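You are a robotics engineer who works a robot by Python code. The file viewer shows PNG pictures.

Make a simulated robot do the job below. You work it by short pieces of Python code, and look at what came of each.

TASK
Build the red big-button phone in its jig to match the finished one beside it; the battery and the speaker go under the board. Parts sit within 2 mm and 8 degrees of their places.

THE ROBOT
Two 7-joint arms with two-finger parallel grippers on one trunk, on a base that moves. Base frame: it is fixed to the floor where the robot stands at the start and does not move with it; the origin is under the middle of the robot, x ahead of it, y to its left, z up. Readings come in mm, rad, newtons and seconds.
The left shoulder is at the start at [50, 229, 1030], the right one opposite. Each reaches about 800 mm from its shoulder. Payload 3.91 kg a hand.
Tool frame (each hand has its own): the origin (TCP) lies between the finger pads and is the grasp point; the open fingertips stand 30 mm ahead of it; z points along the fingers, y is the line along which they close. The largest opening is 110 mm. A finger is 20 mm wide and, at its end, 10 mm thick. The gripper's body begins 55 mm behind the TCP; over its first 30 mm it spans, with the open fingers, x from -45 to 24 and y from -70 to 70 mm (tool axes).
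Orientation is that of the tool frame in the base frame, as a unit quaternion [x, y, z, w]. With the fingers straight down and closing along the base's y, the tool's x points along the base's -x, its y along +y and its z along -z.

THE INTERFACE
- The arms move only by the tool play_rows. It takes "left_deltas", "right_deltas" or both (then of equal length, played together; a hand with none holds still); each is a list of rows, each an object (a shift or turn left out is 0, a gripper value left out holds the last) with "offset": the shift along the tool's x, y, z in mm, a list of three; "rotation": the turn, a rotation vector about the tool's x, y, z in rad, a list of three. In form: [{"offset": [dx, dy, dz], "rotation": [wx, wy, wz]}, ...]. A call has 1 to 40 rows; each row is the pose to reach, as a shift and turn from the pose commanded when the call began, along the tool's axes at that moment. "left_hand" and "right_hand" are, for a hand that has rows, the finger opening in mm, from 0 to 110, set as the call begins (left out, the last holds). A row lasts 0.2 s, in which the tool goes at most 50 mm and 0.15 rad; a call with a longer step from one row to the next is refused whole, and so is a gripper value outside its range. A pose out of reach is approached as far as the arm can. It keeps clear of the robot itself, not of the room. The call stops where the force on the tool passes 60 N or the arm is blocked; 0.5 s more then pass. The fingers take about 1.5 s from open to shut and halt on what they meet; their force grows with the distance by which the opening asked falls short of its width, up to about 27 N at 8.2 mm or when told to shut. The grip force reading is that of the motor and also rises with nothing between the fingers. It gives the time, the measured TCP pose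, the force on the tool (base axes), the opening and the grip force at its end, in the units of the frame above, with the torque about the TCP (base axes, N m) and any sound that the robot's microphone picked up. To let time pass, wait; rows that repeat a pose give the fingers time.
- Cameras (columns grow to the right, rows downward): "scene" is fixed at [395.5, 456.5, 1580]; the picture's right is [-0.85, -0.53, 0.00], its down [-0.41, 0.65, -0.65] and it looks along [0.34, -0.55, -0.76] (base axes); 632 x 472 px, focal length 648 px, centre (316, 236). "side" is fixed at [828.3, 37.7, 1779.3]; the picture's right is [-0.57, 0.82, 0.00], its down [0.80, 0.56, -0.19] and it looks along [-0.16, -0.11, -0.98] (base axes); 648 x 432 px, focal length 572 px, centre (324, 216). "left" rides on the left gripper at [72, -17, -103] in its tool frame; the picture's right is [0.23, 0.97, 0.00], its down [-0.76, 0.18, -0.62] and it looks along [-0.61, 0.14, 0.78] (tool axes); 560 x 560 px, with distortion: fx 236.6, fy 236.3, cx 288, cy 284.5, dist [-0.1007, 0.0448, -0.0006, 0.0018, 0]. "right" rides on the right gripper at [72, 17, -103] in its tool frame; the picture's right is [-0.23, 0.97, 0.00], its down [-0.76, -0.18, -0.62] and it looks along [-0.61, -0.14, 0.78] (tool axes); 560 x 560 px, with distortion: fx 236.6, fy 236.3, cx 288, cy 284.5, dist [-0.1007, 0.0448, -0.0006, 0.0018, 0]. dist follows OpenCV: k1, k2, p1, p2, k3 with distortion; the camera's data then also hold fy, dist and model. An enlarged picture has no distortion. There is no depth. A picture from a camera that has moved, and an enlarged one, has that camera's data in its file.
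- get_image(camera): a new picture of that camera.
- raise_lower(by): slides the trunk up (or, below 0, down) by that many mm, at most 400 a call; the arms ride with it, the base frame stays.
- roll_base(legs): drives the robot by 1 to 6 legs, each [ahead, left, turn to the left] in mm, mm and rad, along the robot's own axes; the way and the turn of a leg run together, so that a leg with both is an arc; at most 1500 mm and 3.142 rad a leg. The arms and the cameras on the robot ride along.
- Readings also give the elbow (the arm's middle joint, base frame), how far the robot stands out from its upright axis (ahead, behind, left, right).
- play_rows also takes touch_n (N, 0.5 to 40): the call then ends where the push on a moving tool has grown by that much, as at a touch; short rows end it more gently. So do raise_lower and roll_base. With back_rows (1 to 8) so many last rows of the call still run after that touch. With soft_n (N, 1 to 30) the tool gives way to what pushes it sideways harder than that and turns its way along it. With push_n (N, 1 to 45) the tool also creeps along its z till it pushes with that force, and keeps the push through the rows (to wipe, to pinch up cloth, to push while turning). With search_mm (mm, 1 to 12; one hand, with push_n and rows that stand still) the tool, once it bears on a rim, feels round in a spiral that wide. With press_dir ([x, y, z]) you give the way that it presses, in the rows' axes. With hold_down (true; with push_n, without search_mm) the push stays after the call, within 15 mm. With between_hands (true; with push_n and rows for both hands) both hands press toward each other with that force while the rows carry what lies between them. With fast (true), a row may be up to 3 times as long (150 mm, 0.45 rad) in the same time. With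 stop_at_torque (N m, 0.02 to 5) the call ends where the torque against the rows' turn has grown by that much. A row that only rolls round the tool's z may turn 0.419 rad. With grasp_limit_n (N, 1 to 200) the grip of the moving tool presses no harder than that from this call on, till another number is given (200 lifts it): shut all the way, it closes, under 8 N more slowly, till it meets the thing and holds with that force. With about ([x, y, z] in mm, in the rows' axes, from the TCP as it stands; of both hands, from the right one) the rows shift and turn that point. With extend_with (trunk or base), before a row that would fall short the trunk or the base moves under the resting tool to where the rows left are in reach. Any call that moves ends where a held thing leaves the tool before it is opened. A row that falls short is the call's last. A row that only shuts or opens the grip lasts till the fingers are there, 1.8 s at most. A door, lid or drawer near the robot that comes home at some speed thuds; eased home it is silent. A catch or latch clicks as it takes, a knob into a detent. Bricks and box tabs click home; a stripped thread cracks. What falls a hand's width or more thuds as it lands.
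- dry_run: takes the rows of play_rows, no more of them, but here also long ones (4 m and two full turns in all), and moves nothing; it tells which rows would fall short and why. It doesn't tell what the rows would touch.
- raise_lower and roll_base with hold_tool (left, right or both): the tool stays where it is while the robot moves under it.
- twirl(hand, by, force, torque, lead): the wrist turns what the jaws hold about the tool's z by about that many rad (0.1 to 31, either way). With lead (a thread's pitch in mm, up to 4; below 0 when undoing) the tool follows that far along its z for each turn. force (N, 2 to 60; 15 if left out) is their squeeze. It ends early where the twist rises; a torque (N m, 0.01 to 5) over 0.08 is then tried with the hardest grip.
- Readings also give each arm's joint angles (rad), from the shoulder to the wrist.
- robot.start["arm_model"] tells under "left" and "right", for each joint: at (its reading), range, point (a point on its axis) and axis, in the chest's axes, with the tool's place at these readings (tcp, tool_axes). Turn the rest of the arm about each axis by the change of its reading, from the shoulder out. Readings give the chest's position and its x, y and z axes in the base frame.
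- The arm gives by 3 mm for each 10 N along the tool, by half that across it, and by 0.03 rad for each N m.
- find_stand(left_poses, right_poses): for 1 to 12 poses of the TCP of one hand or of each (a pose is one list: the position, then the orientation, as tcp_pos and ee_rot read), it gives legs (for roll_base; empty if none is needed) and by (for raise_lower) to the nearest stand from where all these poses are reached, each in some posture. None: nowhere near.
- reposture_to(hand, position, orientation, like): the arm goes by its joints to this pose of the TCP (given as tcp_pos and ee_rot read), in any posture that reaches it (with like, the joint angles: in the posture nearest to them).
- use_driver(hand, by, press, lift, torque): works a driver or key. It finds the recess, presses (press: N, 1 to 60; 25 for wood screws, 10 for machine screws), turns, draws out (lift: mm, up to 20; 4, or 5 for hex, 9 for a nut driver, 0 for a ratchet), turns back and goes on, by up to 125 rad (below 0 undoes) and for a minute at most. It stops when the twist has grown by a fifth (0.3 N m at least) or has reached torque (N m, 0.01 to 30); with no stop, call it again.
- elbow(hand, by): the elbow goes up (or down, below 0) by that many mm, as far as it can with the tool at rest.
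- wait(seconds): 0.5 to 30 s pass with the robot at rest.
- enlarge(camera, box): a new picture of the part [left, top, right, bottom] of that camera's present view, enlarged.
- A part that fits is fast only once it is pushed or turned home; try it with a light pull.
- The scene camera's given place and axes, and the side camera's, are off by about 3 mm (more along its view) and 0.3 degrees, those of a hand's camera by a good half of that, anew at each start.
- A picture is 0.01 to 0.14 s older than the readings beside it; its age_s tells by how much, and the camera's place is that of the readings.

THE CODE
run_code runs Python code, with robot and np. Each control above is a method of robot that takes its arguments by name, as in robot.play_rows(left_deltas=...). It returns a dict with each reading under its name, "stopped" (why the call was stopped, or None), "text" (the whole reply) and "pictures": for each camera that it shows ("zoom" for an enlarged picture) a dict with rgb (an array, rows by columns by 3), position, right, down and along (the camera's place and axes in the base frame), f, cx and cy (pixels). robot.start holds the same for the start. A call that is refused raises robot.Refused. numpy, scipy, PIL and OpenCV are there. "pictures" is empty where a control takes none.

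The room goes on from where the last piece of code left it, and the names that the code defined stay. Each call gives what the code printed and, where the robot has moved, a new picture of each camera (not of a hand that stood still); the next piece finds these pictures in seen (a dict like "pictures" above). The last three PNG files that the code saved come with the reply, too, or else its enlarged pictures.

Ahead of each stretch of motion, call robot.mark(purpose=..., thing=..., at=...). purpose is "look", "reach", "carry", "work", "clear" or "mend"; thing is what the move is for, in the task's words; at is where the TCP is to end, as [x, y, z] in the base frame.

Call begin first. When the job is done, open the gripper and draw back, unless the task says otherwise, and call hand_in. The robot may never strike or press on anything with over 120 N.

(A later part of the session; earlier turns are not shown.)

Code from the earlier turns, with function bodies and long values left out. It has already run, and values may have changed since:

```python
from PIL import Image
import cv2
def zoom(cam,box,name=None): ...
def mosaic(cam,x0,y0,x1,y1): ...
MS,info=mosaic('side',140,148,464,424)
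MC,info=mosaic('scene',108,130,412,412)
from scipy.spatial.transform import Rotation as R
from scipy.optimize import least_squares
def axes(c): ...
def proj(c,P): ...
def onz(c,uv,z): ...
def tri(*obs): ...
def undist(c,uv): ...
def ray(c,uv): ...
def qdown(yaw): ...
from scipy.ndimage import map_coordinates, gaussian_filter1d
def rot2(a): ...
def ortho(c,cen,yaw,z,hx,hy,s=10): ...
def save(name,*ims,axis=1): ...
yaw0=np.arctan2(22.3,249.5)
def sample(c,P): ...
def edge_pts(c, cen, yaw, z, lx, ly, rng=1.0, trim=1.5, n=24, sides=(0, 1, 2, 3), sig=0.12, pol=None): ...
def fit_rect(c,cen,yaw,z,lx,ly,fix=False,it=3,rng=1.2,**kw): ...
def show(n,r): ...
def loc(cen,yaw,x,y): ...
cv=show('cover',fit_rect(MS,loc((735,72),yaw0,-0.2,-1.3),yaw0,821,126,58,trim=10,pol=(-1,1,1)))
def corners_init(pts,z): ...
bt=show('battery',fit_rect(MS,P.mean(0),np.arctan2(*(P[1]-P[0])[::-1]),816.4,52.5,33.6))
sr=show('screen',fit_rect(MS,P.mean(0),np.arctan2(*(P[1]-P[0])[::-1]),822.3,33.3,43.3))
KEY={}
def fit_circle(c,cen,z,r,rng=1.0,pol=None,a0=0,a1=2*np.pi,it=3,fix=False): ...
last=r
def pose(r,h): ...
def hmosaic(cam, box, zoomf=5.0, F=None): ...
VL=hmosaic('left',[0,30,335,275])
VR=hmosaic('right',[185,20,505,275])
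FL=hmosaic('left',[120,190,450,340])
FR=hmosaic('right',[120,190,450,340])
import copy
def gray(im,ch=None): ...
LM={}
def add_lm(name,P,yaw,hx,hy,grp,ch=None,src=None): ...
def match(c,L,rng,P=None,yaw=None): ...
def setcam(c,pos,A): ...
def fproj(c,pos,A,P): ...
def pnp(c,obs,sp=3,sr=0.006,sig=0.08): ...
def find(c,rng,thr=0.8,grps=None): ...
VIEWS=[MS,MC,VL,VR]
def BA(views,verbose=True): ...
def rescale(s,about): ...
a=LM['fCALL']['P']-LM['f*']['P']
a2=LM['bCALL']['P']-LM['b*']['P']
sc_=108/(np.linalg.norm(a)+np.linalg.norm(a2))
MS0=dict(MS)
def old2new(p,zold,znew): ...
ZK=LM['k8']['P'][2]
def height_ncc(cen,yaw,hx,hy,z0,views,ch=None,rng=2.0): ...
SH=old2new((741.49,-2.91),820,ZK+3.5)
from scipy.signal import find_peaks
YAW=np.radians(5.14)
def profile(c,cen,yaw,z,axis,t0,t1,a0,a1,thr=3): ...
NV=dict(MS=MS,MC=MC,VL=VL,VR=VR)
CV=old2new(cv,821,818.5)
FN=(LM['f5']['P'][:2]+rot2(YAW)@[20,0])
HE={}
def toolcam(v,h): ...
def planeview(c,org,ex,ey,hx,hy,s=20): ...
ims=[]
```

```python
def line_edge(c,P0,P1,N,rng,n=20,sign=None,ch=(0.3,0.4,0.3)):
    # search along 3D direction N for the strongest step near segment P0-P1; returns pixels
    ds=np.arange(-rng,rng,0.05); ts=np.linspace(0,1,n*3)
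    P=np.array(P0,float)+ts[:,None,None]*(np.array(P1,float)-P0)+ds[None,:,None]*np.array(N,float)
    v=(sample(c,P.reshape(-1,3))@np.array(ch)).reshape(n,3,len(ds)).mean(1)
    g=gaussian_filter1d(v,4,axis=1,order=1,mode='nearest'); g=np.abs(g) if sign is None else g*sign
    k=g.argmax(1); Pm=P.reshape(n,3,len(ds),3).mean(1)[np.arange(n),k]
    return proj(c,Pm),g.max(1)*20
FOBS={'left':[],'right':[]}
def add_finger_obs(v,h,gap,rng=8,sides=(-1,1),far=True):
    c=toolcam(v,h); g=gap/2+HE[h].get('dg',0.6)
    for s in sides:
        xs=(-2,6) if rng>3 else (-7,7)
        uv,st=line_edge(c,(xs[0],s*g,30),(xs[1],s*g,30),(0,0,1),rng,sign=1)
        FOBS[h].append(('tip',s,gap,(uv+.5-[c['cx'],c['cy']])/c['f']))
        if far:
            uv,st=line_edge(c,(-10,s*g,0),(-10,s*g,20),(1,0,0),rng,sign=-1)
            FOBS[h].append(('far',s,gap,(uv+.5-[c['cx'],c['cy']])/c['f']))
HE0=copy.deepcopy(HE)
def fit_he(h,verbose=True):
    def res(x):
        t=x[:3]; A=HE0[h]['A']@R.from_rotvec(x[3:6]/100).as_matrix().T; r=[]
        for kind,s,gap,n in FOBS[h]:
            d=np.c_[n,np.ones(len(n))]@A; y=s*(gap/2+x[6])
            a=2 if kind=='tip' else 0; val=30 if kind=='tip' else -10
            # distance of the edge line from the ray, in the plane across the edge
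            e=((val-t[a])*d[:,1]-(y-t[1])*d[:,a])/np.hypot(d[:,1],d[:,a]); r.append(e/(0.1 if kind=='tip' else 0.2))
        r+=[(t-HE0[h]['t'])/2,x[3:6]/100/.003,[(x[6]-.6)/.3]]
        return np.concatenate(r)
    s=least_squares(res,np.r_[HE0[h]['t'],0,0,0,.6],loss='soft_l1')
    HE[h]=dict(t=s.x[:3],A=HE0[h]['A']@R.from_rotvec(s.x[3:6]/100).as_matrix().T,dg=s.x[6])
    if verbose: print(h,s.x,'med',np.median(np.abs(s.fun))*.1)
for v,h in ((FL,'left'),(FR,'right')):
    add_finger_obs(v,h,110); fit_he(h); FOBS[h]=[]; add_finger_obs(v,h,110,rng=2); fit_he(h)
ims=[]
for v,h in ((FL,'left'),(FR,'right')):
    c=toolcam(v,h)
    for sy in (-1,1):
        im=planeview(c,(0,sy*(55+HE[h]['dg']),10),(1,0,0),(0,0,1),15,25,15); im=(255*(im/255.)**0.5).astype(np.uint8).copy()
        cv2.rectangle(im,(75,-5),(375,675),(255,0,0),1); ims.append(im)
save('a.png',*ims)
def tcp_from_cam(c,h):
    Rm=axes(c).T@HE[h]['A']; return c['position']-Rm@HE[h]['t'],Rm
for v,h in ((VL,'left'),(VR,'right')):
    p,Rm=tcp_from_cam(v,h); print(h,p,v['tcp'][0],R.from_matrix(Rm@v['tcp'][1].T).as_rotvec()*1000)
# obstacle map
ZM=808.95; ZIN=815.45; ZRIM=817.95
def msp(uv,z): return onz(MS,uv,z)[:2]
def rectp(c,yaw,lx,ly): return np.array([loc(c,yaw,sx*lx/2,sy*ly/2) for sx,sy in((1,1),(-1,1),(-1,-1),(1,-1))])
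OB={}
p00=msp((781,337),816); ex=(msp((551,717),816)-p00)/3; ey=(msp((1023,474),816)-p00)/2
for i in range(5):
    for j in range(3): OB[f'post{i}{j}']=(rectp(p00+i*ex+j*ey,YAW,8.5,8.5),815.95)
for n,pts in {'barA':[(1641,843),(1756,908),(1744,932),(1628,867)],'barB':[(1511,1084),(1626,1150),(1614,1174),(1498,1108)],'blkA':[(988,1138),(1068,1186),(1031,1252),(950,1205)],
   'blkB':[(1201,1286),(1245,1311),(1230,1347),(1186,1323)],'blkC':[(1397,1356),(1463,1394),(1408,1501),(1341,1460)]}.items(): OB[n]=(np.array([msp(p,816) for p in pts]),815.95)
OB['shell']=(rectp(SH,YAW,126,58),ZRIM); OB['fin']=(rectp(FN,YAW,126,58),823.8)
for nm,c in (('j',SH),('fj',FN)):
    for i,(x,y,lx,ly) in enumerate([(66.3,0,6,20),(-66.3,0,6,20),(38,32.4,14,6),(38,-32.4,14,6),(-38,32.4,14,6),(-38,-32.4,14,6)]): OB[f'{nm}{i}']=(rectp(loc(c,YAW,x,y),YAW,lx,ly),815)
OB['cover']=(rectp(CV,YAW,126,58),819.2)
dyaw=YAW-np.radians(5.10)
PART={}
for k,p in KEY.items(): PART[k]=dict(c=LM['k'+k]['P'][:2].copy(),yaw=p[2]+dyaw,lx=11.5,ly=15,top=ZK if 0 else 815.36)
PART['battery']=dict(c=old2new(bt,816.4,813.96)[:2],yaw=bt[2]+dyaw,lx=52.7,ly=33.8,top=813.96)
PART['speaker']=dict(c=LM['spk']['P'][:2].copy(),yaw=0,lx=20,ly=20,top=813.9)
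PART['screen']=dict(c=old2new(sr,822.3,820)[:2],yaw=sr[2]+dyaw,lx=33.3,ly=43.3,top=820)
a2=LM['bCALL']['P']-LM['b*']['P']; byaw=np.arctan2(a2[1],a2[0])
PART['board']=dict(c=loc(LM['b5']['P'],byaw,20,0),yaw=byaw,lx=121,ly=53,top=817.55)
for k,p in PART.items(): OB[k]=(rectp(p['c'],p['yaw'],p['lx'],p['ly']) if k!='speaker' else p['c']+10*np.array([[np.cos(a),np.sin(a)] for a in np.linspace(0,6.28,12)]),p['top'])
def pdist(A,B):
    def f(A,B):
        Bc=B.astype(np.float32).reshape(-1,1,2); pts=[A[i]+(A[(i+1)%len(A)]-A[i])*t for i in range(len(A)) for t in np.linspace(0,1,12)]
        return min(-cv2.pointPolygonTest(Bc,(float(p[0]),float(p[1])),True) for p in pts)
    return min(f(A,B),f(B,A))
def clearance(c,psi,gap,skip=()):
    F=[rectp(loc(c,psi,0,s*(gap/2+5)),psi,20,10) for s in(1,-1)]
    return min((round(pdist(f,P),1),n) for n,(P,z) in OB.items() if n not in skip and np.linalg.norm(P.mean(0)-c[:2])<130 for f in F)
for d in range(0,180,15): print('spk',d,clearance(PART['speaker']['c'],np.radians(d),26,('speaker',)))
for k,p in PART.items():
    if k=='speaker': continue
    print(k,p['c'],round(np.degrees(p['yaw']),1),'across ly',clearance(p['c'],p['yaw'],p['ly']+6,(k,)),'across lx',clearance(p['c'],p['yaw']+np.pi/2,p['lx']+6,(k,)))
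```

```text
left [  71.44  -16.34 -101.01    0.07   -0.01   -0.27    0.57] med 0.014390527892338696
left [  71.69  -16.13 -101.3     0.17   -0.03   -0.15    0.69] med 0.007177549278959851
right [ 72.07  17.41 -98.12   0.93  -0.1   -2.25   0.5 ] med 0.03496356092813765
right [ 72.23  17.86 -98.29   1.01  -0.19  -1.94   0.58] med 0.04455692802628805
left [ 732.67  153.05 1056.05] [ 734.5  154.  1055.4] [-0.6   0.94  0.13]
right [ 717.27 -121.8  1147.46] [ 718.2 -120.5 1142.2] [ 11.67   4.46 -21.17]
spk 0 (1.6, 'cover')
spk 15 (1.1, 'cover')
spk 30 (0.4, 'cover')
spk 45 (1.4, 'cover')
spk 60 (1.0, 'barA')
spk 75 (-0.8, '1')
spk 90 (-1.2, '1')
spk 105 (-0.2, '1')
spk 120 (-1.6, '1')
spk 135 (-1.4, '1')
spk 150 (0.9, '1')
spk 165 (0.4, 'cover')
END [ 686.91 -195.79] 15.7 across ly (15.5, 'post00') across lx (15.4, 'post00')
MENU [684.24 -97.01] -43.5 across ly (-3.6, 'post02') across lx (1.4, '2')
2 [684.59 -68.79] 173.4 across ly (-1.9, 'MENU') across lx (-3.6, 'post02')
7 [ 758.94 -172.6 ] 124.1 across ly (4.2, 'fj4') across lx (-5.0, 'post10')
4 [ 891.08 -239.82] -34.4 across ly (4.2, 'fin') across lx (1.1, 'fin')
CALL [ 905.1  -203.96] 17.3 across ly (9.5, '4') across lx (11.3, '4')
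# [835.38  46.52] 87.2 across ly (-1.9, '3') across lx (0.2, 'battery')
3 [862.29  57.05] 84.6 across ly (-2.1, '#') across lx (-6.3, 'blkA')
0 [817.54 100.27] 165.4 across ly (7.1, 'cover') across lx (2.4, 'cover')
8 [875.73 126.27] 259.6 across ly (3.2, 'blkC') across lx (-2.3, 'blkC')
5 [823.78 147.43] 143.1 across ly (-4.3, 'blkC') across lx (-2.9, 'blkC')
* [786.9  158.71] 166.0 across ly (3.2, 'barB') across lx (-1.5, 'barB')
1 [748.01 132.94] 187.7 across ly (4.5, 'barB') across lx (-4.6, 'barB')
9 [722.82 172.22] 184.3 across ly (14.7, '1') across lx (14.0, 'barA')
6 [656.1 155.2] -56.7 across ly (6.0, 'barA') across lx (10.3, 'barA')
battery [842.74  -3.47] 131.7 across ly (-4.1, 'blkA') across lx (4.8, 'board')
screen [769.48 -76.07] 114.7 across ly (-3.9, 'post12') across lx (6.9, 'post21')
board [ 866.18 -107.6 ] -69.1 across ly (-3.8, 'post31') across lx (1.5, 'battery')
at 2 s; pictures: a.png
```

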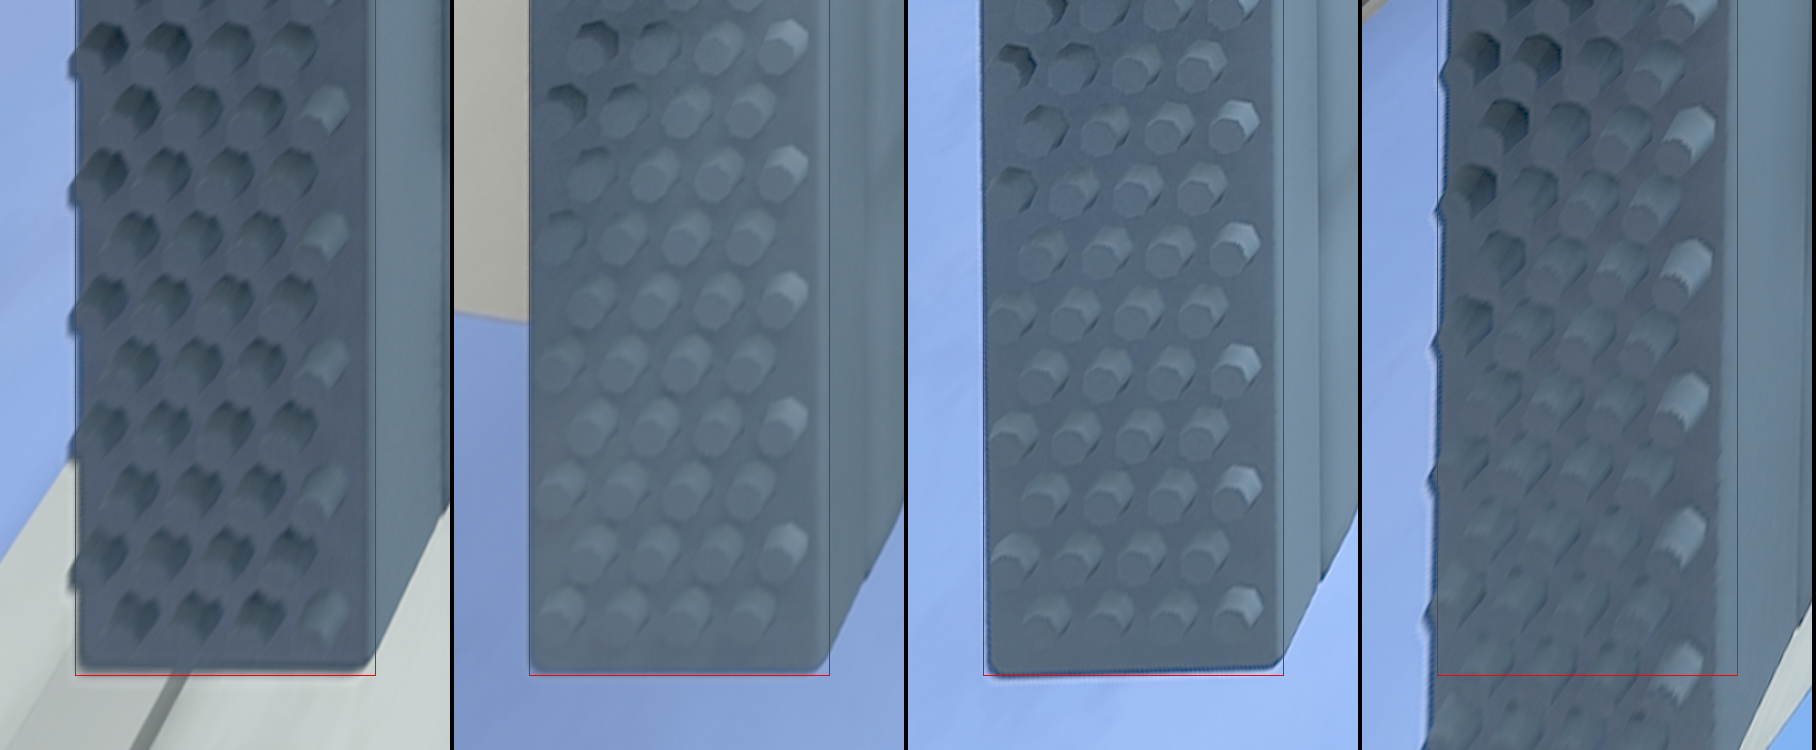

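```python
HE['right']=dict(t=np.array([72,20.,-102]),A=HE0['right']['A'],dg=.65); FOBS['right']=[]
add_finger_obs(FR,'right',110,rng=4); fit_he('right'); FOBS['right']=[]; add_finger_obs(FR,'right',110,rng=2); fit_he('right')
for v,h in ((VL,'left'),(VR,'right')):
    p,Rm=tcp_from_cam(v,h); print(h,p,v['tcp'][0],R.from_matrix(Rm@v['tcp'][1].T).as_rotvec()*1000)
def grip_opts(k,skip=(),m=5):
    p=PART[k]; out=[]
    for q,w in ((0,p['ly']),(1,p['lx'])):
        psi=p['yaw']+q*np.pi/2
        out.append([(o,clearance(loc(p['c'],psi,o,0),psi,w+m,(k,)+tuple(skip))[0]) for o in(-6,-4,-2,0,2,4,6)])
    return out
gone=('cover','battery','speaker','screen','board')
for k,sk in (('5',()),('MENU',()),('#',()),('3',('#',)),('2',('MENU',)),('8',()),('*',()),('7',())):
    o=grip_opts(k,gone+sk); print(k,'ly',o[0],'\n    lx',o[1])
print('board',grip_opts('board',('battery',))); print('screen',grip_opts('screen'))
print('spk',[(d,o,clearance(loc(PART['speaker']['c'],np.radians(d),o,0),np.radians(d),25,('speaker',))) for d in (5,45,50) for o in(-3,0,3)])
print('cover',[(o,clearance(loc(CV,YAW,o,0),YAW,64,('cover','speaker'))) for o in(-10,0,10)])
# arm model
AM=robot.start['arm_model']
def fk(h,q):
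    m=AM[h]; Rm=np.eye(3); t=np.zeros(3); pts=[]
    for i in range(7):
        a=np.array(m['axis'][i]); p=np.array(m['point'][i]); Ri=R.from_rotvec(a/np.linalg.norm(a)*(q[i]-m['at'][i])).as_matrix()
        pts.append(Rm@p+t); t=t+Rm@(p-Ri@p); Rm=Rm@Ri
    return Rm@np.array(m['tcp'])+t,Rm@np.array(m['tool_axes']).T,pts
def Rdown(psi): return R.from_euler('z',psi).as_matrix()@np.diag([-1.,1,-1])
def ik(h,p,psi,q0):
    lo,hi=np.array(AM[h]['range']).T; ch=np.array(last['chest position'])
    def res(q):
        pp,Rm,_=fk(h,np.r_[q,0]); return np.r_[pp+ch-p,(Rm[:,2]-[0,0,-1])*200,(q-q0[:6])*1]
    s=least_squares(res,np.clip(q0[:6],lo[:6]+.01,hi[:6]-.01),bounds=(lo[:6],hi[:6])); q=np.r_[s.x,0]
    _,Rm,_=fk(h,q); y0=np.degrees(np.arctan2(-Rm[1,0],-Rm[0,0]))
    return q,y0,np.linalg.norm(s.fun[:6])
for h,ks in (('left',['speaker','battery','#','3','8','5','0','*','1','9','6']),('right',['board','screen','END','MENU','2','7','4','CALL'])):
    for k in ks+['jig']:
        c=SH[:2] if k=='jig' else PART[k]['c']
        q,y0,e=ik(h,np.array([*c,845]),0,np.array(last[h+'_joint angles']))
        print(h,k,q[:6],'psi at j7=0:',round(y0),'err',round(e,1))
```

```text
right [  71.42   19.01 -101.72   -0.21    0.01    0.14    0.68] med 0.006175823693638793
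right [  71.39   19.05 -101.74   -0.21    0.03    0.16    0.68] med 0.0063572368452713655
left [ 732.67  153.05 1056.05] [ 734.5  154.  1055.4] [-0.6   0.94  0.13]
right [ 717.02 -122.67 1144.39] [ 718.2 -120.5 1142.2] [-0.57  2.28 -0.17]
5 ly [(-6, -8.8), (-4, -7.4), (-2, -6.1), (0, -4.6), (2, -3.1), (4, -1.6), (6, -0.2)] 
    lx [(-6, -7.3), (-4, -5.9), (-2, -4.6), (0, -3.2), (2, -1.8), (4, -0.6), (6, 1.4)]
MENU ly [(-6, -4.2), (-4, -3.1), (-2, -3.1), (0, -3.1), (2, -3.1), (4, -3.1), (6, -3.1)] 
    lx [(-6, 7.3), (-4, 5.4), (-2, 3.4), (0, 1.6), (2, 0.0), (4, -1.6), (6, -3.2)]
# ly [(-6, -0.0), (-4, -0.0), (-2, -1.4), (0, -1.4), (2, -1.4), (4, -1.4), (6, -1.4)] 
    lx [(-6, 2.7), (-4, 4.7), (-2, 6.7), (0, 8.7), (2, 10.7), (4, 12.7), (6, 14.7)]
3 ly [(-6, -4.1), (-4, -2.8), (-2, -0.8), (0, 1.2), (2, 3.2), (4, 5.2), (6, 7.2)] 
    lx [(-6, -5.9), (-4, -5.9), (-2, -5.9), (0, -5.8), (2, -5.8), (4, -5.4), (6, -5.1)]
2 ly [(-6, -2.6), (-4, -0.6), (-2, 1.4), (0, 3.3), (2, 5.3), (4, 7.2), (6, 7.8)] 
    lx [(-6, 2.2), (-4, 0.2), (-2, -1.7), (0, -3.7), (2, -4.6), (4, -4.9), (6, -4.9)]
8 ly [(-6, -2.5), (-4, -0.6), (-2, 1.4), (0, 3.3), (2, 5.2), (4, 7.1), (6, 9.1)] 
    lx [(-6, -3.6), (-4, -3.0), (-2, -2.5), (0, -2.0), (2, -0.9), (4, 1.1), (6, 3.1)]
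* ly [(-6, 9.0), (-4, 7.1), (-2, 5.2), (0, 3.4), (2, 1.5), (4, -0.4), (6, -2.3)] 
    lx [(-6, 1.0), (-4, 0.3), (-2, -0.4), (0, -1.1), (2, -1.7), (4, -2.4), (6, -3.1)]
7 ly [(-6, -1.8), (-4, 0.2), (-2, 2.2), (0, 4.2), (2, 6.1), (4, 5.1), (6, 4.2)] 
    lx [(-6, -4.8), (-4, -5.0), (-2, -5.0), (0, -5.0), (2, -5.0), (4, -5.0), (6, -4.5)]
board [[(-6, -5.0), (-4, -5.0), (-2, -5.0), (0, -4.1), (2, -2.5), (4, -0.5), (6, 1.5)], [(-6, 11.0), (-4, 11.7), (-2, 12.6), (0, 13.8), (2, 15.1), (4, 16.6), (6, 18.2)]]
screen [[(-6, 0.9), (-4, -1.0), (-2, -2.9), (0, -4.0), (2, -4.7), (4, -4.7), (6, -4.9)], [(-6, 5.3), (-4, 7.0), (-2, 7.4), (0, 7.4), (2, 7.4), (4, 7.4), (6, 7.4)]]
spk [(5, -3, (2.9, 'cover')), (5, 0, (2.9, 'cover')), (5, 3, (2.9, 'cover')), (45, -3, (-0.2, 'cover')), (45, 0, (1.7, 'cover')), (45, 3, (3.7, 'cover')), (50, -3, (0.3, 'cover')), (50, 0, (2.4, 'cover')), (50, 3, (4.2, '1'))]
cover [(-10, (3.0, 'shell')), (0, (3.0, 'shell')), (10, (3.0, 'shell'))]
left speaker [ 1.5   0.67 -1.47  1.99 -1.6   1.65] psi at j7=0: 105 err 0.0
left battery [ 1.56  0.13 -1.53  1.2  -1.6   1.6 ] psi at j7=0: 119 err 0.0
left # [ 1.55  0.3  -1.51  1.36 -1.61  1.62] psi at j7=0: 119 err 0.0
left 3 [ 1.55  0.27 -1.52  1.23 -1.6   1.61] psi at j7=0: 125 err 0.0
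left 8 [ 1.55  0.42 -1.51  1.26 -1.61  1.61] psi at j7=0: 132 err 0.0
left 5 [ 1.53  0.59 -1.49  1.56 -1.61  1.63] psi at j7=0: 124 err 0.0
left 0 [ 1.53  0.48 -1.49  1.54 -1.61  1.63] psi at j7=0: 119 err 0.0
left * [ 1.51  0.69 -1.47  1.75 -1.6   1.64] psi at j7=0: 120 err 0.0
left 1 [ 1.51  0.68 -1.47  1.89 -1.6   1.64] psi at j7=0: 111 err 0.0
left 9 [ 1.5   0.83 -1.46  2.02 -1.59  1.64] psi at j7=0: 112 err 0.0
left 6 [ 1.48  0.85 -1.45  2.26 -1.58  1.65] psi at j7=0: 99 err 0.0
left jig [ 1.53  0.26 -1.51  1.68 -1.6   1.63] psi at j7=0: 99 err 0.0
right board [ 1.68  0.38 -1.73  1.29 -1.44  1.48] psi at j7=0: -129 err 0.0
right screen [ 1.69  0.47 -1.7   1.72 -1.47  1.48] psi at j7=0: -109 err 0.0
right END [ 1.72  0.94 -1.72  2.17 -1.51  1.5 ] psi at j7=0: -110 err 0.0
right MENU [ 1.7   0.61 -1.68  2.09 -1.5   1.48] psi at j7=0: -96 err 0.0
right 2 [ 1.69  0.52 -1.68  2.04 -1.5   1.48] psi at j7=0: -93 err 0.0
right 7 [ 1.71  0.76 -1.72  1.87 -1.49  1.49] psi at j7=0: -117 err 0.0
right 4 [ 1.69  0.61 -1.75  1.23 -1.44  1.49] psi at j7=0: -145 err 0.0
right CALL [ 1.68  0.5  -1.75  1.13 -1.43  1.49] psi at j7=0: -144 err 0.0
right jig [ 1.69  0.28 -1.69  1.7  -1.46  1.47] psi at j7=0: -100 err 0.0
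at 2 s; pictures: none, as the robot has not moved
```

```python
for n,c in NV.items():
    print(n,end=' '); show('pocket',fit_rect(c,loc(SH,YAW,-22.1,0),YAW,ZIN,53.8,34.8,rng=.5))
    print('    hole',fit_circle(c,loc(SH,YAW,35,0),ZIN,10.3,rng=.5))
show('rim',fit_rect(MS,SH,YAW,ZRIM,122,54,trim=12,rng=0.6,pol=(1,-.5,-.5)))
show('cover',fit_rect(MS,CV,YAW,819.2,126,58,trim=10,pol=(-1,1,1)))
show('cover',fit_rect(VR,CV,YAW,819.2,126,58,trim=10,pol=(-1,1,1),rng=.6))
print(SH,CV)
def level(Rm): return Rdown(np.arctan2(-Rm[1,0],-Rm[0,0]))
def psi_of(Rm): return np.arctan2(-Rm[1,0],-Rm[0,0])
ST={}
for h,v in (('left',VL),('right',VR)):
    p,Rm=tcp_from_cam(v,h)
    ST[h]=dict(p=p,R=Rm,Rc=Rdown(-0.0062),psi=psi_of(Rm),bias=p-v['tcp'][0],gap=110)
def tip(h): return ST[h]['p']+30*ST[h]['R'][:,2]
def sm(t): t=np.clip(t,0,1); return t*t*(3-2*t)
def trap(t,a=0.25):
    t=np.clip(t,0,1); v=1/(1-a)
    return np.where(t<a,v*t*t/(2*a),np.where(t>1-a,1-v*(1-t)**2/(2*a),v*(t-a/2)))
def plan(h,T,psi,zc=None,vmax=32,Rt=None,n=None,vdown=10):
    """world poses (fingertip point, rotation) from the present estimate to tip T with yaw psi, over height zc"""
    s=ST[h]; T0=tip(h); T=np.array(T,float); R0=s['R']; dpsi=psi-s['psi']
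    R1=Rdown(psi) if Rt is None else Rt
    tilt=R.from_matrix(R1@(R.from_euler('z',dpsi).as_matrix()@R0).T).as_rotvec()
    D=np.linalg.norm((T-T0)[:2])
    if zc is None:
        N=n or int(max(3,np.ceil(np.linalg.norm(T-T0)/vmax*1.34),np.ceil(abs(dpsi)/.14*1.34)))
        u=trap(np.arange(1,N+1)/N); P=T0+u[:,None]*(T-T0)
    else:
        nl=int(max(3,np.ceil(D/vmax*1.34),np.ceil(abs(dpsi)/.145*1.2))); a=.16 if abs(dpsi)/.145*1.2>D/vmax*1.34 else .25
        up=max(zc-T0[2],0); dn=max(zc,T0[2])-T[2]
        nu=int(np.clip(np.ceil(up/6)+1,3,7)) if up>1 else 0; nd=int(np.clip(np.ceil(dn/vdown)+2,3,nl+2)) if dn>1 else 0
        ta=max(nu-2,0); N=ta+nl+(2 if nd else 0); N=max(N,nu+nd-1); t=np.arange(1,N+1)
        u=trap((t-ta)/nl,a); P=T0+u[:,None]*(T-T0)
        P[:,2]=T0[2]+(up*sm(t/nu) if nu else 0)-(dn*sm((t-(N-nd))/nd) if nd else dn*u)
    return [(P[i],R.from_rotvec(tilt*u[i]).as_matrix()@R.from_euler('z',dpsi*u[i]).as_matrix()@R0) for i in range(len(P))],psi
def rows(h,path):
    s=ST[h]; out=[]
    for T,Rm in path:
        p=T-30*Rm[:,2]
        out.append(dict(offset=[float(v) for v in s['Rc'].T@(p-s['p'])],rotation=[float(v) for v in s['Rc'].T@R.from_matrix(Rm@s['R'].T).as_rotvec()]))
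    return out
LOG=[]
def run(plans,gap=None,dry=False,quiet=False,**kw):
    global last
    N=max(len(p[0]) for p in plans.values()); a={}
    for h,(path,psi) in plans.items():
        a[h+'_deltas']=rows(h,path+[path[-1]]*(N-len(path)))
    if dry: r=robot.dry_run(**a); print(r['text']); return r
    for h,g in (gap or {}).items(): a[h+'_hand']=float(g); ST[h]['gap']=g
    r=robot.play_rows(**a,**kw); last=r
    for h,(path,psi) in plans.items():
        s=ST[h]; T,Rm=path[-1]; s['Rc']=Rm@s['R'].T@s['Rc']; s['p']=T-30*Rm[:,2]; s['R']=Rm; s['psi']=psi; s['aim']=(T.copy(),Rm.copy())
        pr,Rr_=pose(r,h); e=pr+s['bias']-s['p']
        if r['stopped'] or np.linalg.norm(e)>4: s['p']=pr+s['bias']
        print(h,len(path),'rows; read-aim',e,'rot',R.from_matrix(Rr_@Rm.T).as_rotvec()*1000,'F',r[h+'_force'],'gap',r[h+'_finger_gap'],'grip',r[h+'_gripper_force'],'j7',r[h+'_joint angles'][6])
    extra=[l for l in r['text'].split('\n') if not l.startswith(('left_','right_','clock','trunk travel','robot x','stands out','chest','at '))]
    if r['stopped'] or extra: print('  >>',r['stopped'],extra)
    LOG.append({k:v for k,v in r.items() if k!='pictures'})
    return r
def mark(purpose,thing,T): robot.mark(purpose=purpose,thing=thing,at=[float(T[0]),float(T[1]),float(T[2]+30)])
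c=PART['speaker']['c']
pl=plan('left',[*c,824],YAW,vmax=28)
run({'left':pl},dry=True)
pl2=plan('left',[*loc(SH,YAW,35,0),817],YAW); run({'left':pl2},dry=True)
```

```text
MS pocket     c=(718.47,-7.87) yaw=5.19 size=53.74x34.87 e=0.012
    hole (array([775.18,  -2.7 ,  10.37]), np.float64(0.02141845699802758))
MC pocket     c=(718.43,-7.86) yaw=5.21 size=53.78x34.78 e=0.020
    hole (array([775.21,  -2.7 ,  10.32]), np.float64(0.02175463399395916))
VL pocket     c=(718.40,-7.85) yaw=5.20 size=53.71x34.76 e=0.005
    hole (array([775.18,  -2.66,  10.31]), np.float64(0.02115543634874406))
VR pocket     c=(718.43,-7.85) yaw=5.19 size=53.77x34.79 e=0.011
    hole (array([775.2 ,  -2.69,  10.32]), np.float64(0.023339460886042218))
rim        c=(740.38,-5.85) yaw=5.20 size=121.69x53.73 e=0.006
cover      c=(733.74,67.84) yaw=5.20 size=126.34x58.26 e=0.014
cover      c=(733.59,67.63) yaw=5.19 size=125.99x58.18 e=0.018
[740.45  -5.81 818.86] [733.67  67.87 818.5 ]
every row is in reach
every row is in reach
at 2 s; pictures: scene, side
```

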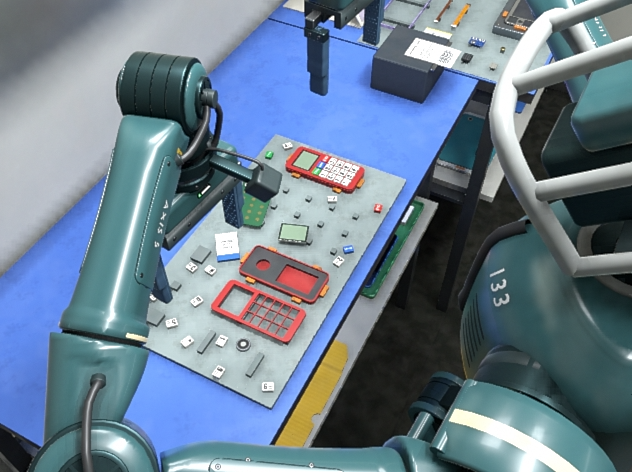

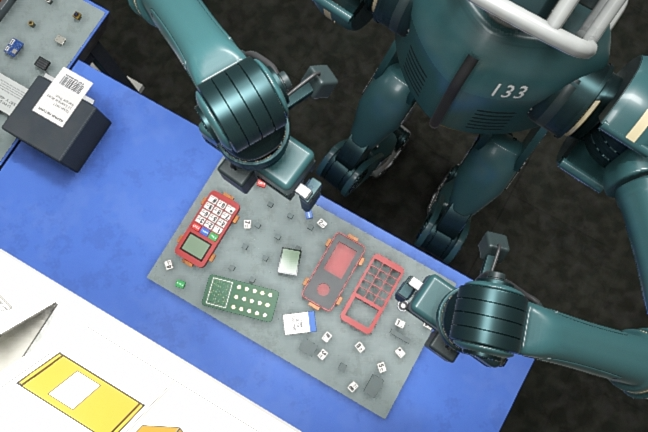

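```python
YAW=np.radians(5.20); SH=np.array([740.35,-5.86]); CV=np.array([733.65,67.8])
for k in KEY: PART[k]['yaw']=KEY[k][2]+np.radians(0.10)
PART['battery']['yaw']=bt[2]+np.radians(.1); PART['screen']['yaw']=sr[2]+np.radians(.1)
c=PART['speaker']['c']
mark('reach','speaker',[*c,812])
r=run({'left':plan('left',[*c,824],YAW,vmax=28)},gap={'left':25})
def view(h,box=None,zoomf=5.0):
    box=box or ([120,100,400,305] if h=='left' else [170,100,450,305])
    v=hmosaic(h,box,zoomf); v['tcp']=pose(last,h)
    s=ST[h]; setcam(v,s['p']+s['R']@HE[h]['t'],HE[h]['A']@s['R'].T)
    return v
v=view('left',[100,60,430,340])
Image.fromarray(v['rgb']).save('a.png')
o=find(v,3.5,0.85); print(list(o)); s=pnp(v,o); o=find(v,1,0.85); s=pnp(v,o); v['obs']=o
print(len(o),np.abs(s.fun[:-6]).max()*.08)
p,Rm=tcp_from_cam(v,'left'); print('seen-aim',p-ST['left']['p'],R.from_matrix(Rm@ST['left']['R'].T).as_rotvec()*1000)
V1=v
```

```text
left 10 rows; read-aim [-1.28  0.8  -0.45] rot [ 4.09 -1.82 -2.73] F [-0.2, -0.5, 0.0] gap 24.4 grip 0.1 j7 -1.745
  >> None ["left joints allow a turn about the tool's z of: [1.222, -4.712]"]
['k1', 'k9', 'k6', 'spk']
4 0.0069182470445391395
seen-aim [-0.35 -0.36  0.4 ] [ 2.76 -0.71 -3.15]
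at 5 s; pictures: scene, left, side, a.png
```

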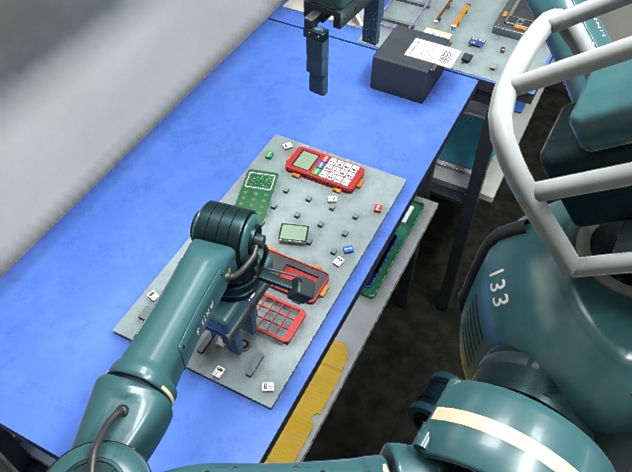

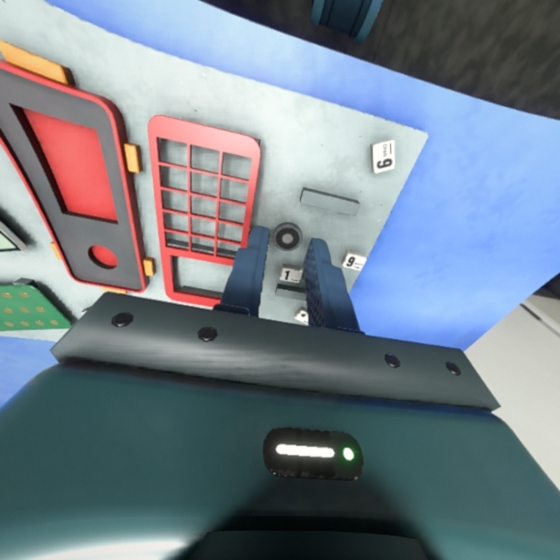

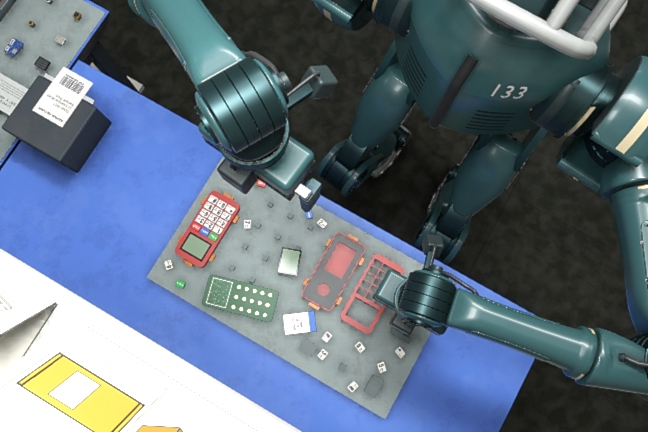

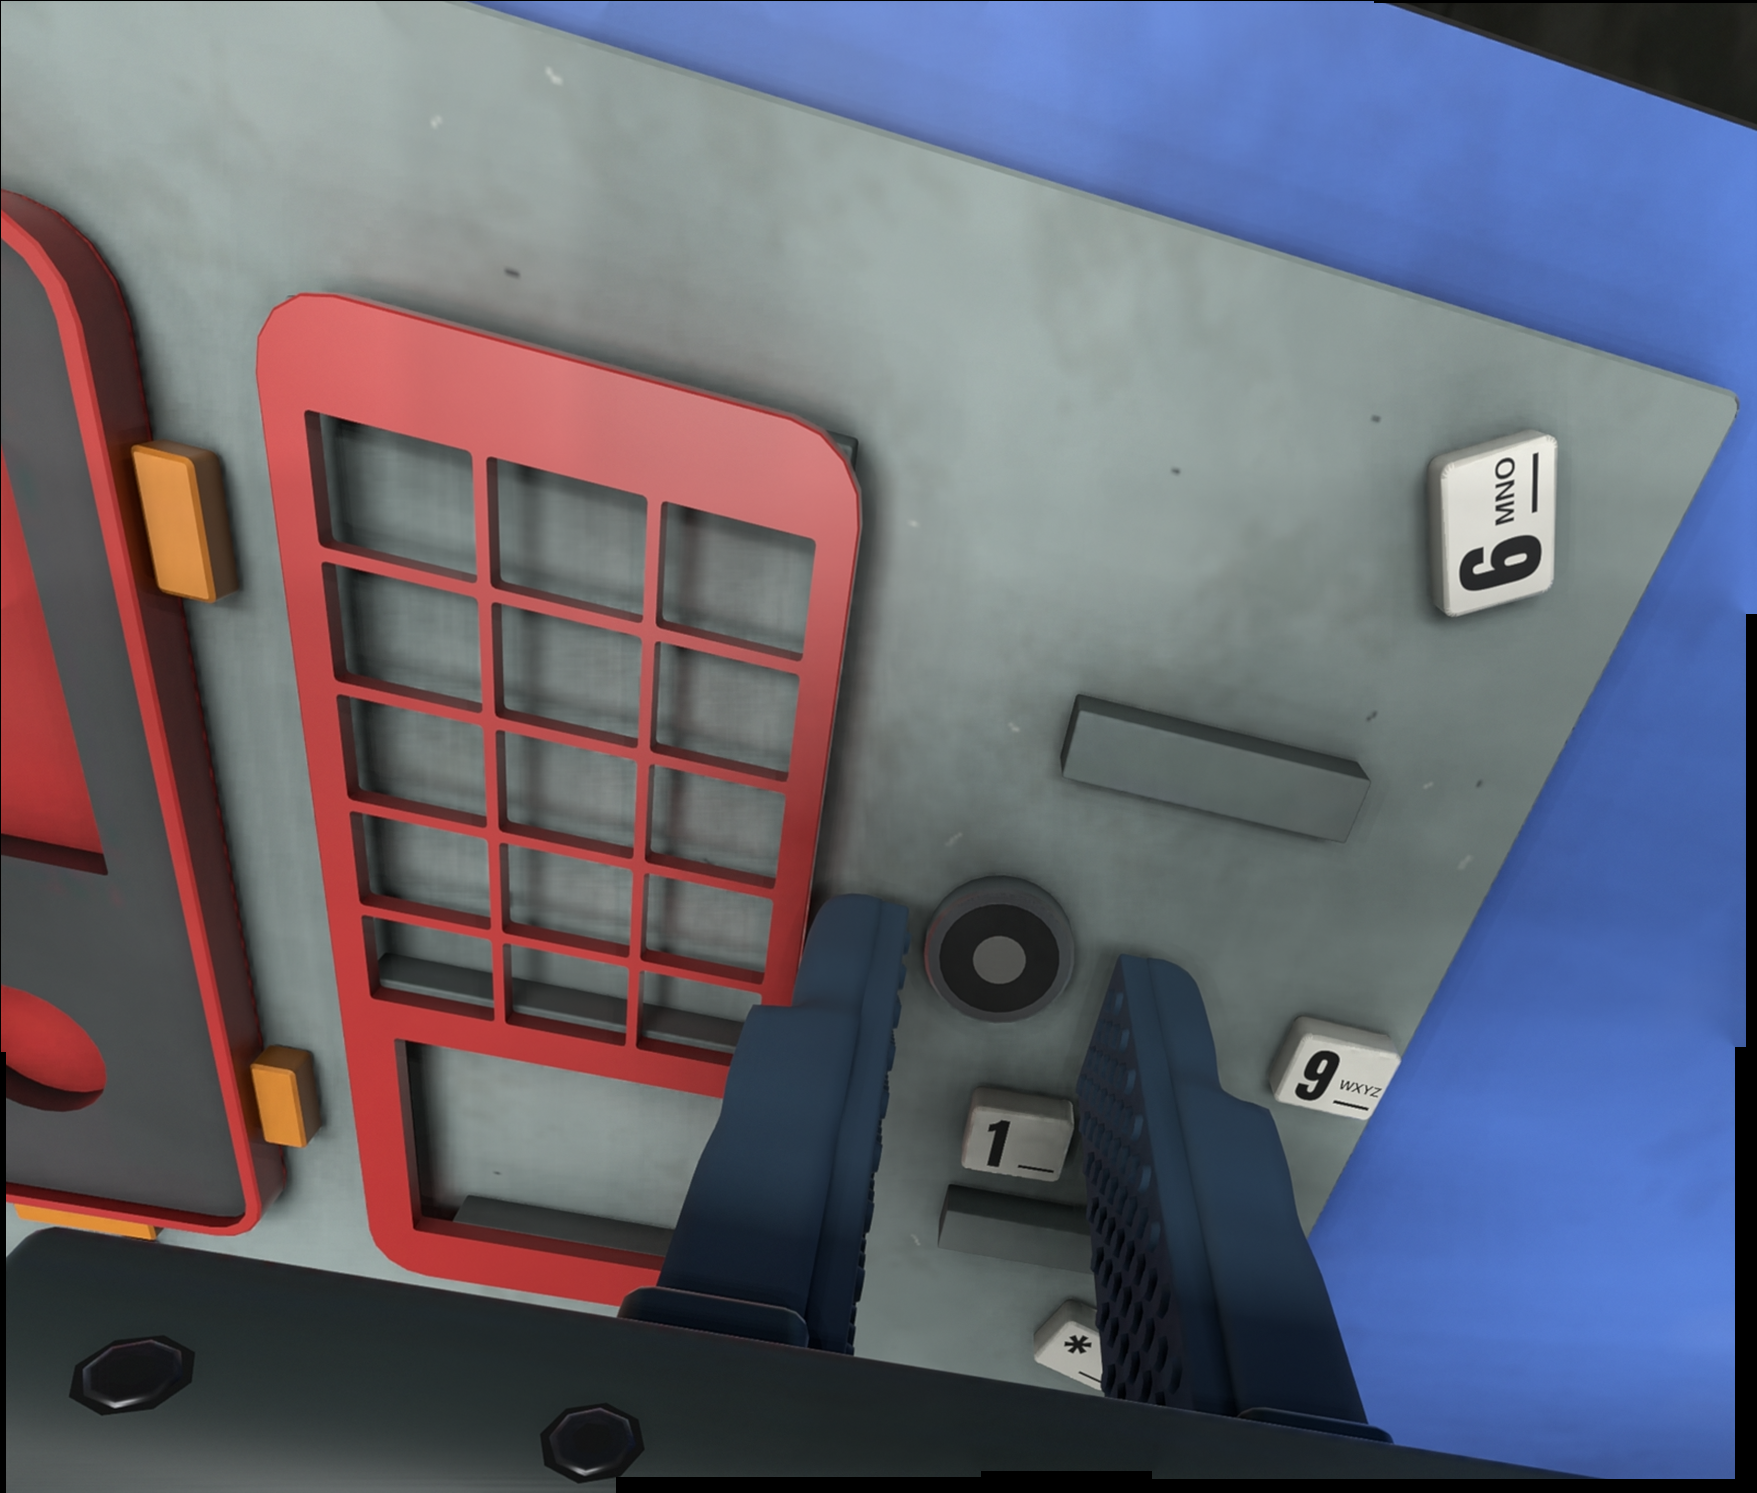

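```python
add_finger_obs(V1,'left',24.4,rng=2.9,sides=(1,),far=False); fit_he('left')
c=toolcam(V1,'left'); im=planeview(c,(0,12.2+HE['left']['dg'],10),(1,0,0),(0,0,1),15,25,15); im=(255*(im/255.)**0.5).astype(np.uint8).copy(); cv2.rectangle(im,(75,-5),(375,675),(255,0,0),1)
# specks on the mat
cen=np.array([783,-42.]); s_=8
I=gray(ortho(MS,cen,YAW,ZM,122,226,s_)); Dg=cv2.GaussianBlur(I,(0,0),2.5)-cv2.GaussianBlur(I,(0,0),7)
from scipy.ndimage import maximum_filter
A_=np.abs(Dg); pk=np.argwhere((A_==maximum_filter(A_,33))&(A_>2.2))
def near_ob(p): return min(-cv2.pointPolygonTest(P.astype(np.float32).reshape(-1,1,2),(float(p[0]),float(p[1])),True) for P,z in OB.values())
n=0
for i,j in pk:
    p=loc(cen,YAW,122-(i+.5)/s_,226-(j+.5)/s_)
    if near_ob(p)<5: continue
    add_lm('tmp',[*p,ZM],YAW,2.5,2.5,'mat'); L=LM.pop('tmp')
    ms=[match(c,L,1.0) for c in (MC,VL,VR,V1)]
    good=[m for m in ms if m and m[1]>.8 and np.linalg.norm(m[2]-L['P'])<.3]
    if len(good)>=2: LM[f's{n}']=L; MS['obs'][f's{n}']=L['uv0']; n+=1
print(len(pk),n)
VIEWS=[MS,MC,VL,VR,V1]
for c in VIEWS[1:]:
    o=find(c,0.75,.82); c['obs']={k:u for k,u in o.items() if np.linalg.norm(onz(c,u,LM[k]['P'][2])-LM[k]['P'])<.3}
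for c in VIEWS[1:]:
    e=np.array([onz(c,u,ZM)-LM[k]['P'] for k,u in c['obs'].items() if k[0]=='s' and k!='spk']); print(len(e),e.mean(0),e.std(0))
o=ortho(MS,cen,YAW,ZM,125,230,3).copy()
for k,L in LM.items():
    l=(L['P'][:2]-cen)@rot2(YAW); cv2.circle(o,(int((230-l[1])*3),int((125-l[0])*3)),7,(255,0,255),1)
save('a.png',im,o)
```

```text
left [  72.    -16.19 -101.8     0.17   -0.02   -0.15    0.91] med 0.007456119276385027
1939 376
344 [ 0.01 -0.01 -0.  ] [0.09 0.08 0.  ]
277 [-0.    0.01  0.  ] [0.09 0.09 0.  ]
358 [-0.    0.01  0.  ] [0.09 0.08 0.  ]
41 [ 0.02 -0.    0.  ] [0.09 0.12 0.  ]
at 5 s; pictures: a.png
```

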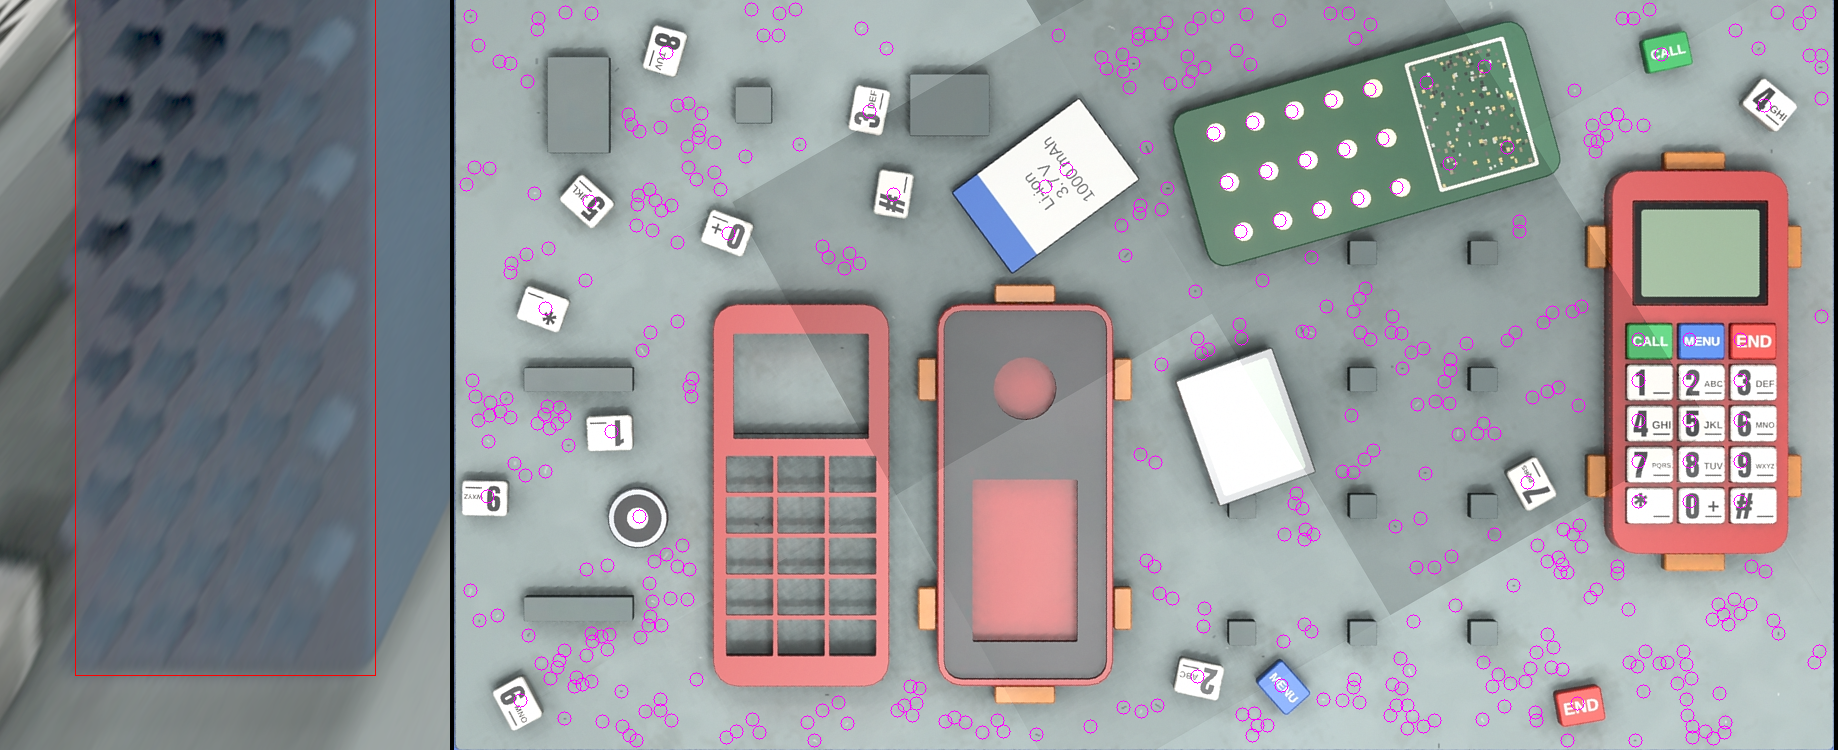

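```python
def pnp(c,obs,sp=3,sr=0.006):
    p0=c['position'].copy(); A0=axes(c); P=np.array([LM[k]['P'] for k in obs]); U=np.array([obs[k] for k in obs])
    sg=np.array([LM[k].get('sig',0.12 if LM[k]['grp']=='mat' else 0.025) for k in obs])[:,None]
    def res(x):
        uv,d=fproj(c,p0+x[:3],A0@R.from_rotvec(x[3:]).as_matrix().T,P)
        return np.r_[((uv-U)*d[:,None]/c['f']/sg).ravel(),x[:3]/sp,x[3:]/sr]
    s=least_squares(res,np.zeros(6),loss='soft_l1',x_scale=[1,1,1,.003,.003,.003])
    s=least_squares(res,s.x,loss='cauchy',f_scale=2,x_scale=[1,1,1,.003,.003,.003])
    setcam(c,p0+s.x[:3],A0@R.from_rotvec(s.x[3:]).as_matrix().T); return s
def relocate(h,v,rng=2.0,say=True):
    o=find(v,rng,0.87); s=pnp(v,o); o=find(v,0.625,0.84); s=pnp(v,o); v['obs']=o
    p,Rm=tcp_from_cam(v,h); S_=ST[h]; T=p+30*Rm[:,2]
    J=s.jac; C=np.linalg.inv(J.T@J); lev=T-v['position']; G=np.c_[np.eye(3),-np.array([[0,-lev[2],lev[1]],[lev[2],0,-lev[0]],[-lev[1],lev[0],0]])]
    sd=np.sqrt(np.diag(G@C@G.T))
    if say: print(f'{h} seen: n={len(o)} {[k for k in o if LM[k]["grp"]!="mat"][:8]} med={np.median(np.abs(s.fun[:-6])):.2f} tip',T,'-aim',T-S_['aim'][0],'sd',sd,'rot-aim',R.from_matrix(Rm@S_['aim'][1].T).as_rotvec()*1000)
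    S_['p']=p; S_['R']=Rm; d=psi_of(Rm)-S_['psi']; S_['psi']+=(d+np.pi)%(2*np.pi)-np.pi
    S_['bias']=0.7*S_['bias']+0.3*(p-v['tcp'][0]); v['tool']=(p,Rm); S_['view']=v
    return v
def locate(h,box=None,**kw): return relocate(h,view(h,box),**kw)
relocate('left',V1)
c=PART['speaker']['c']
r=run({'left':plan('left',[*c,811.4],YAW,n=5)})
v=locate('left'); Image.fromarray(v['rgb']).save('a.png')
```

```text
left seen: n=47 ['k1', 'k9', 'k6', 'spk'] med=0.44 tip [720.64 121.14 823.83] -aim [-0.01 -0.2  -0.17] sd [0.02 0.02 0.03] rot-aim [ 4.36 -1.16 -2.86]
left 5 rows; read-aim [ 0.19 -0.64  0.04] rot [-3.72 -6.17  3.27] F [-0.6, -0.3, -1.0] gap 24.4 grip 0.1 j7 -1.737
  >> None ["left joints allow a turn about the tool's z of: [1.222, -4.712]"]
left seen: n=31 ['k1', 'k9', 'k6', 'spk'] med=0.71 tip [721.22 121.29 811.58] -aim [ 0.57 -0.05  0.18] sd [0.02 0.02 0.06] rot-aim [-5.44 -3.62  5.9 ]
at 6 s; pictures: scene, left, side, a.png
```

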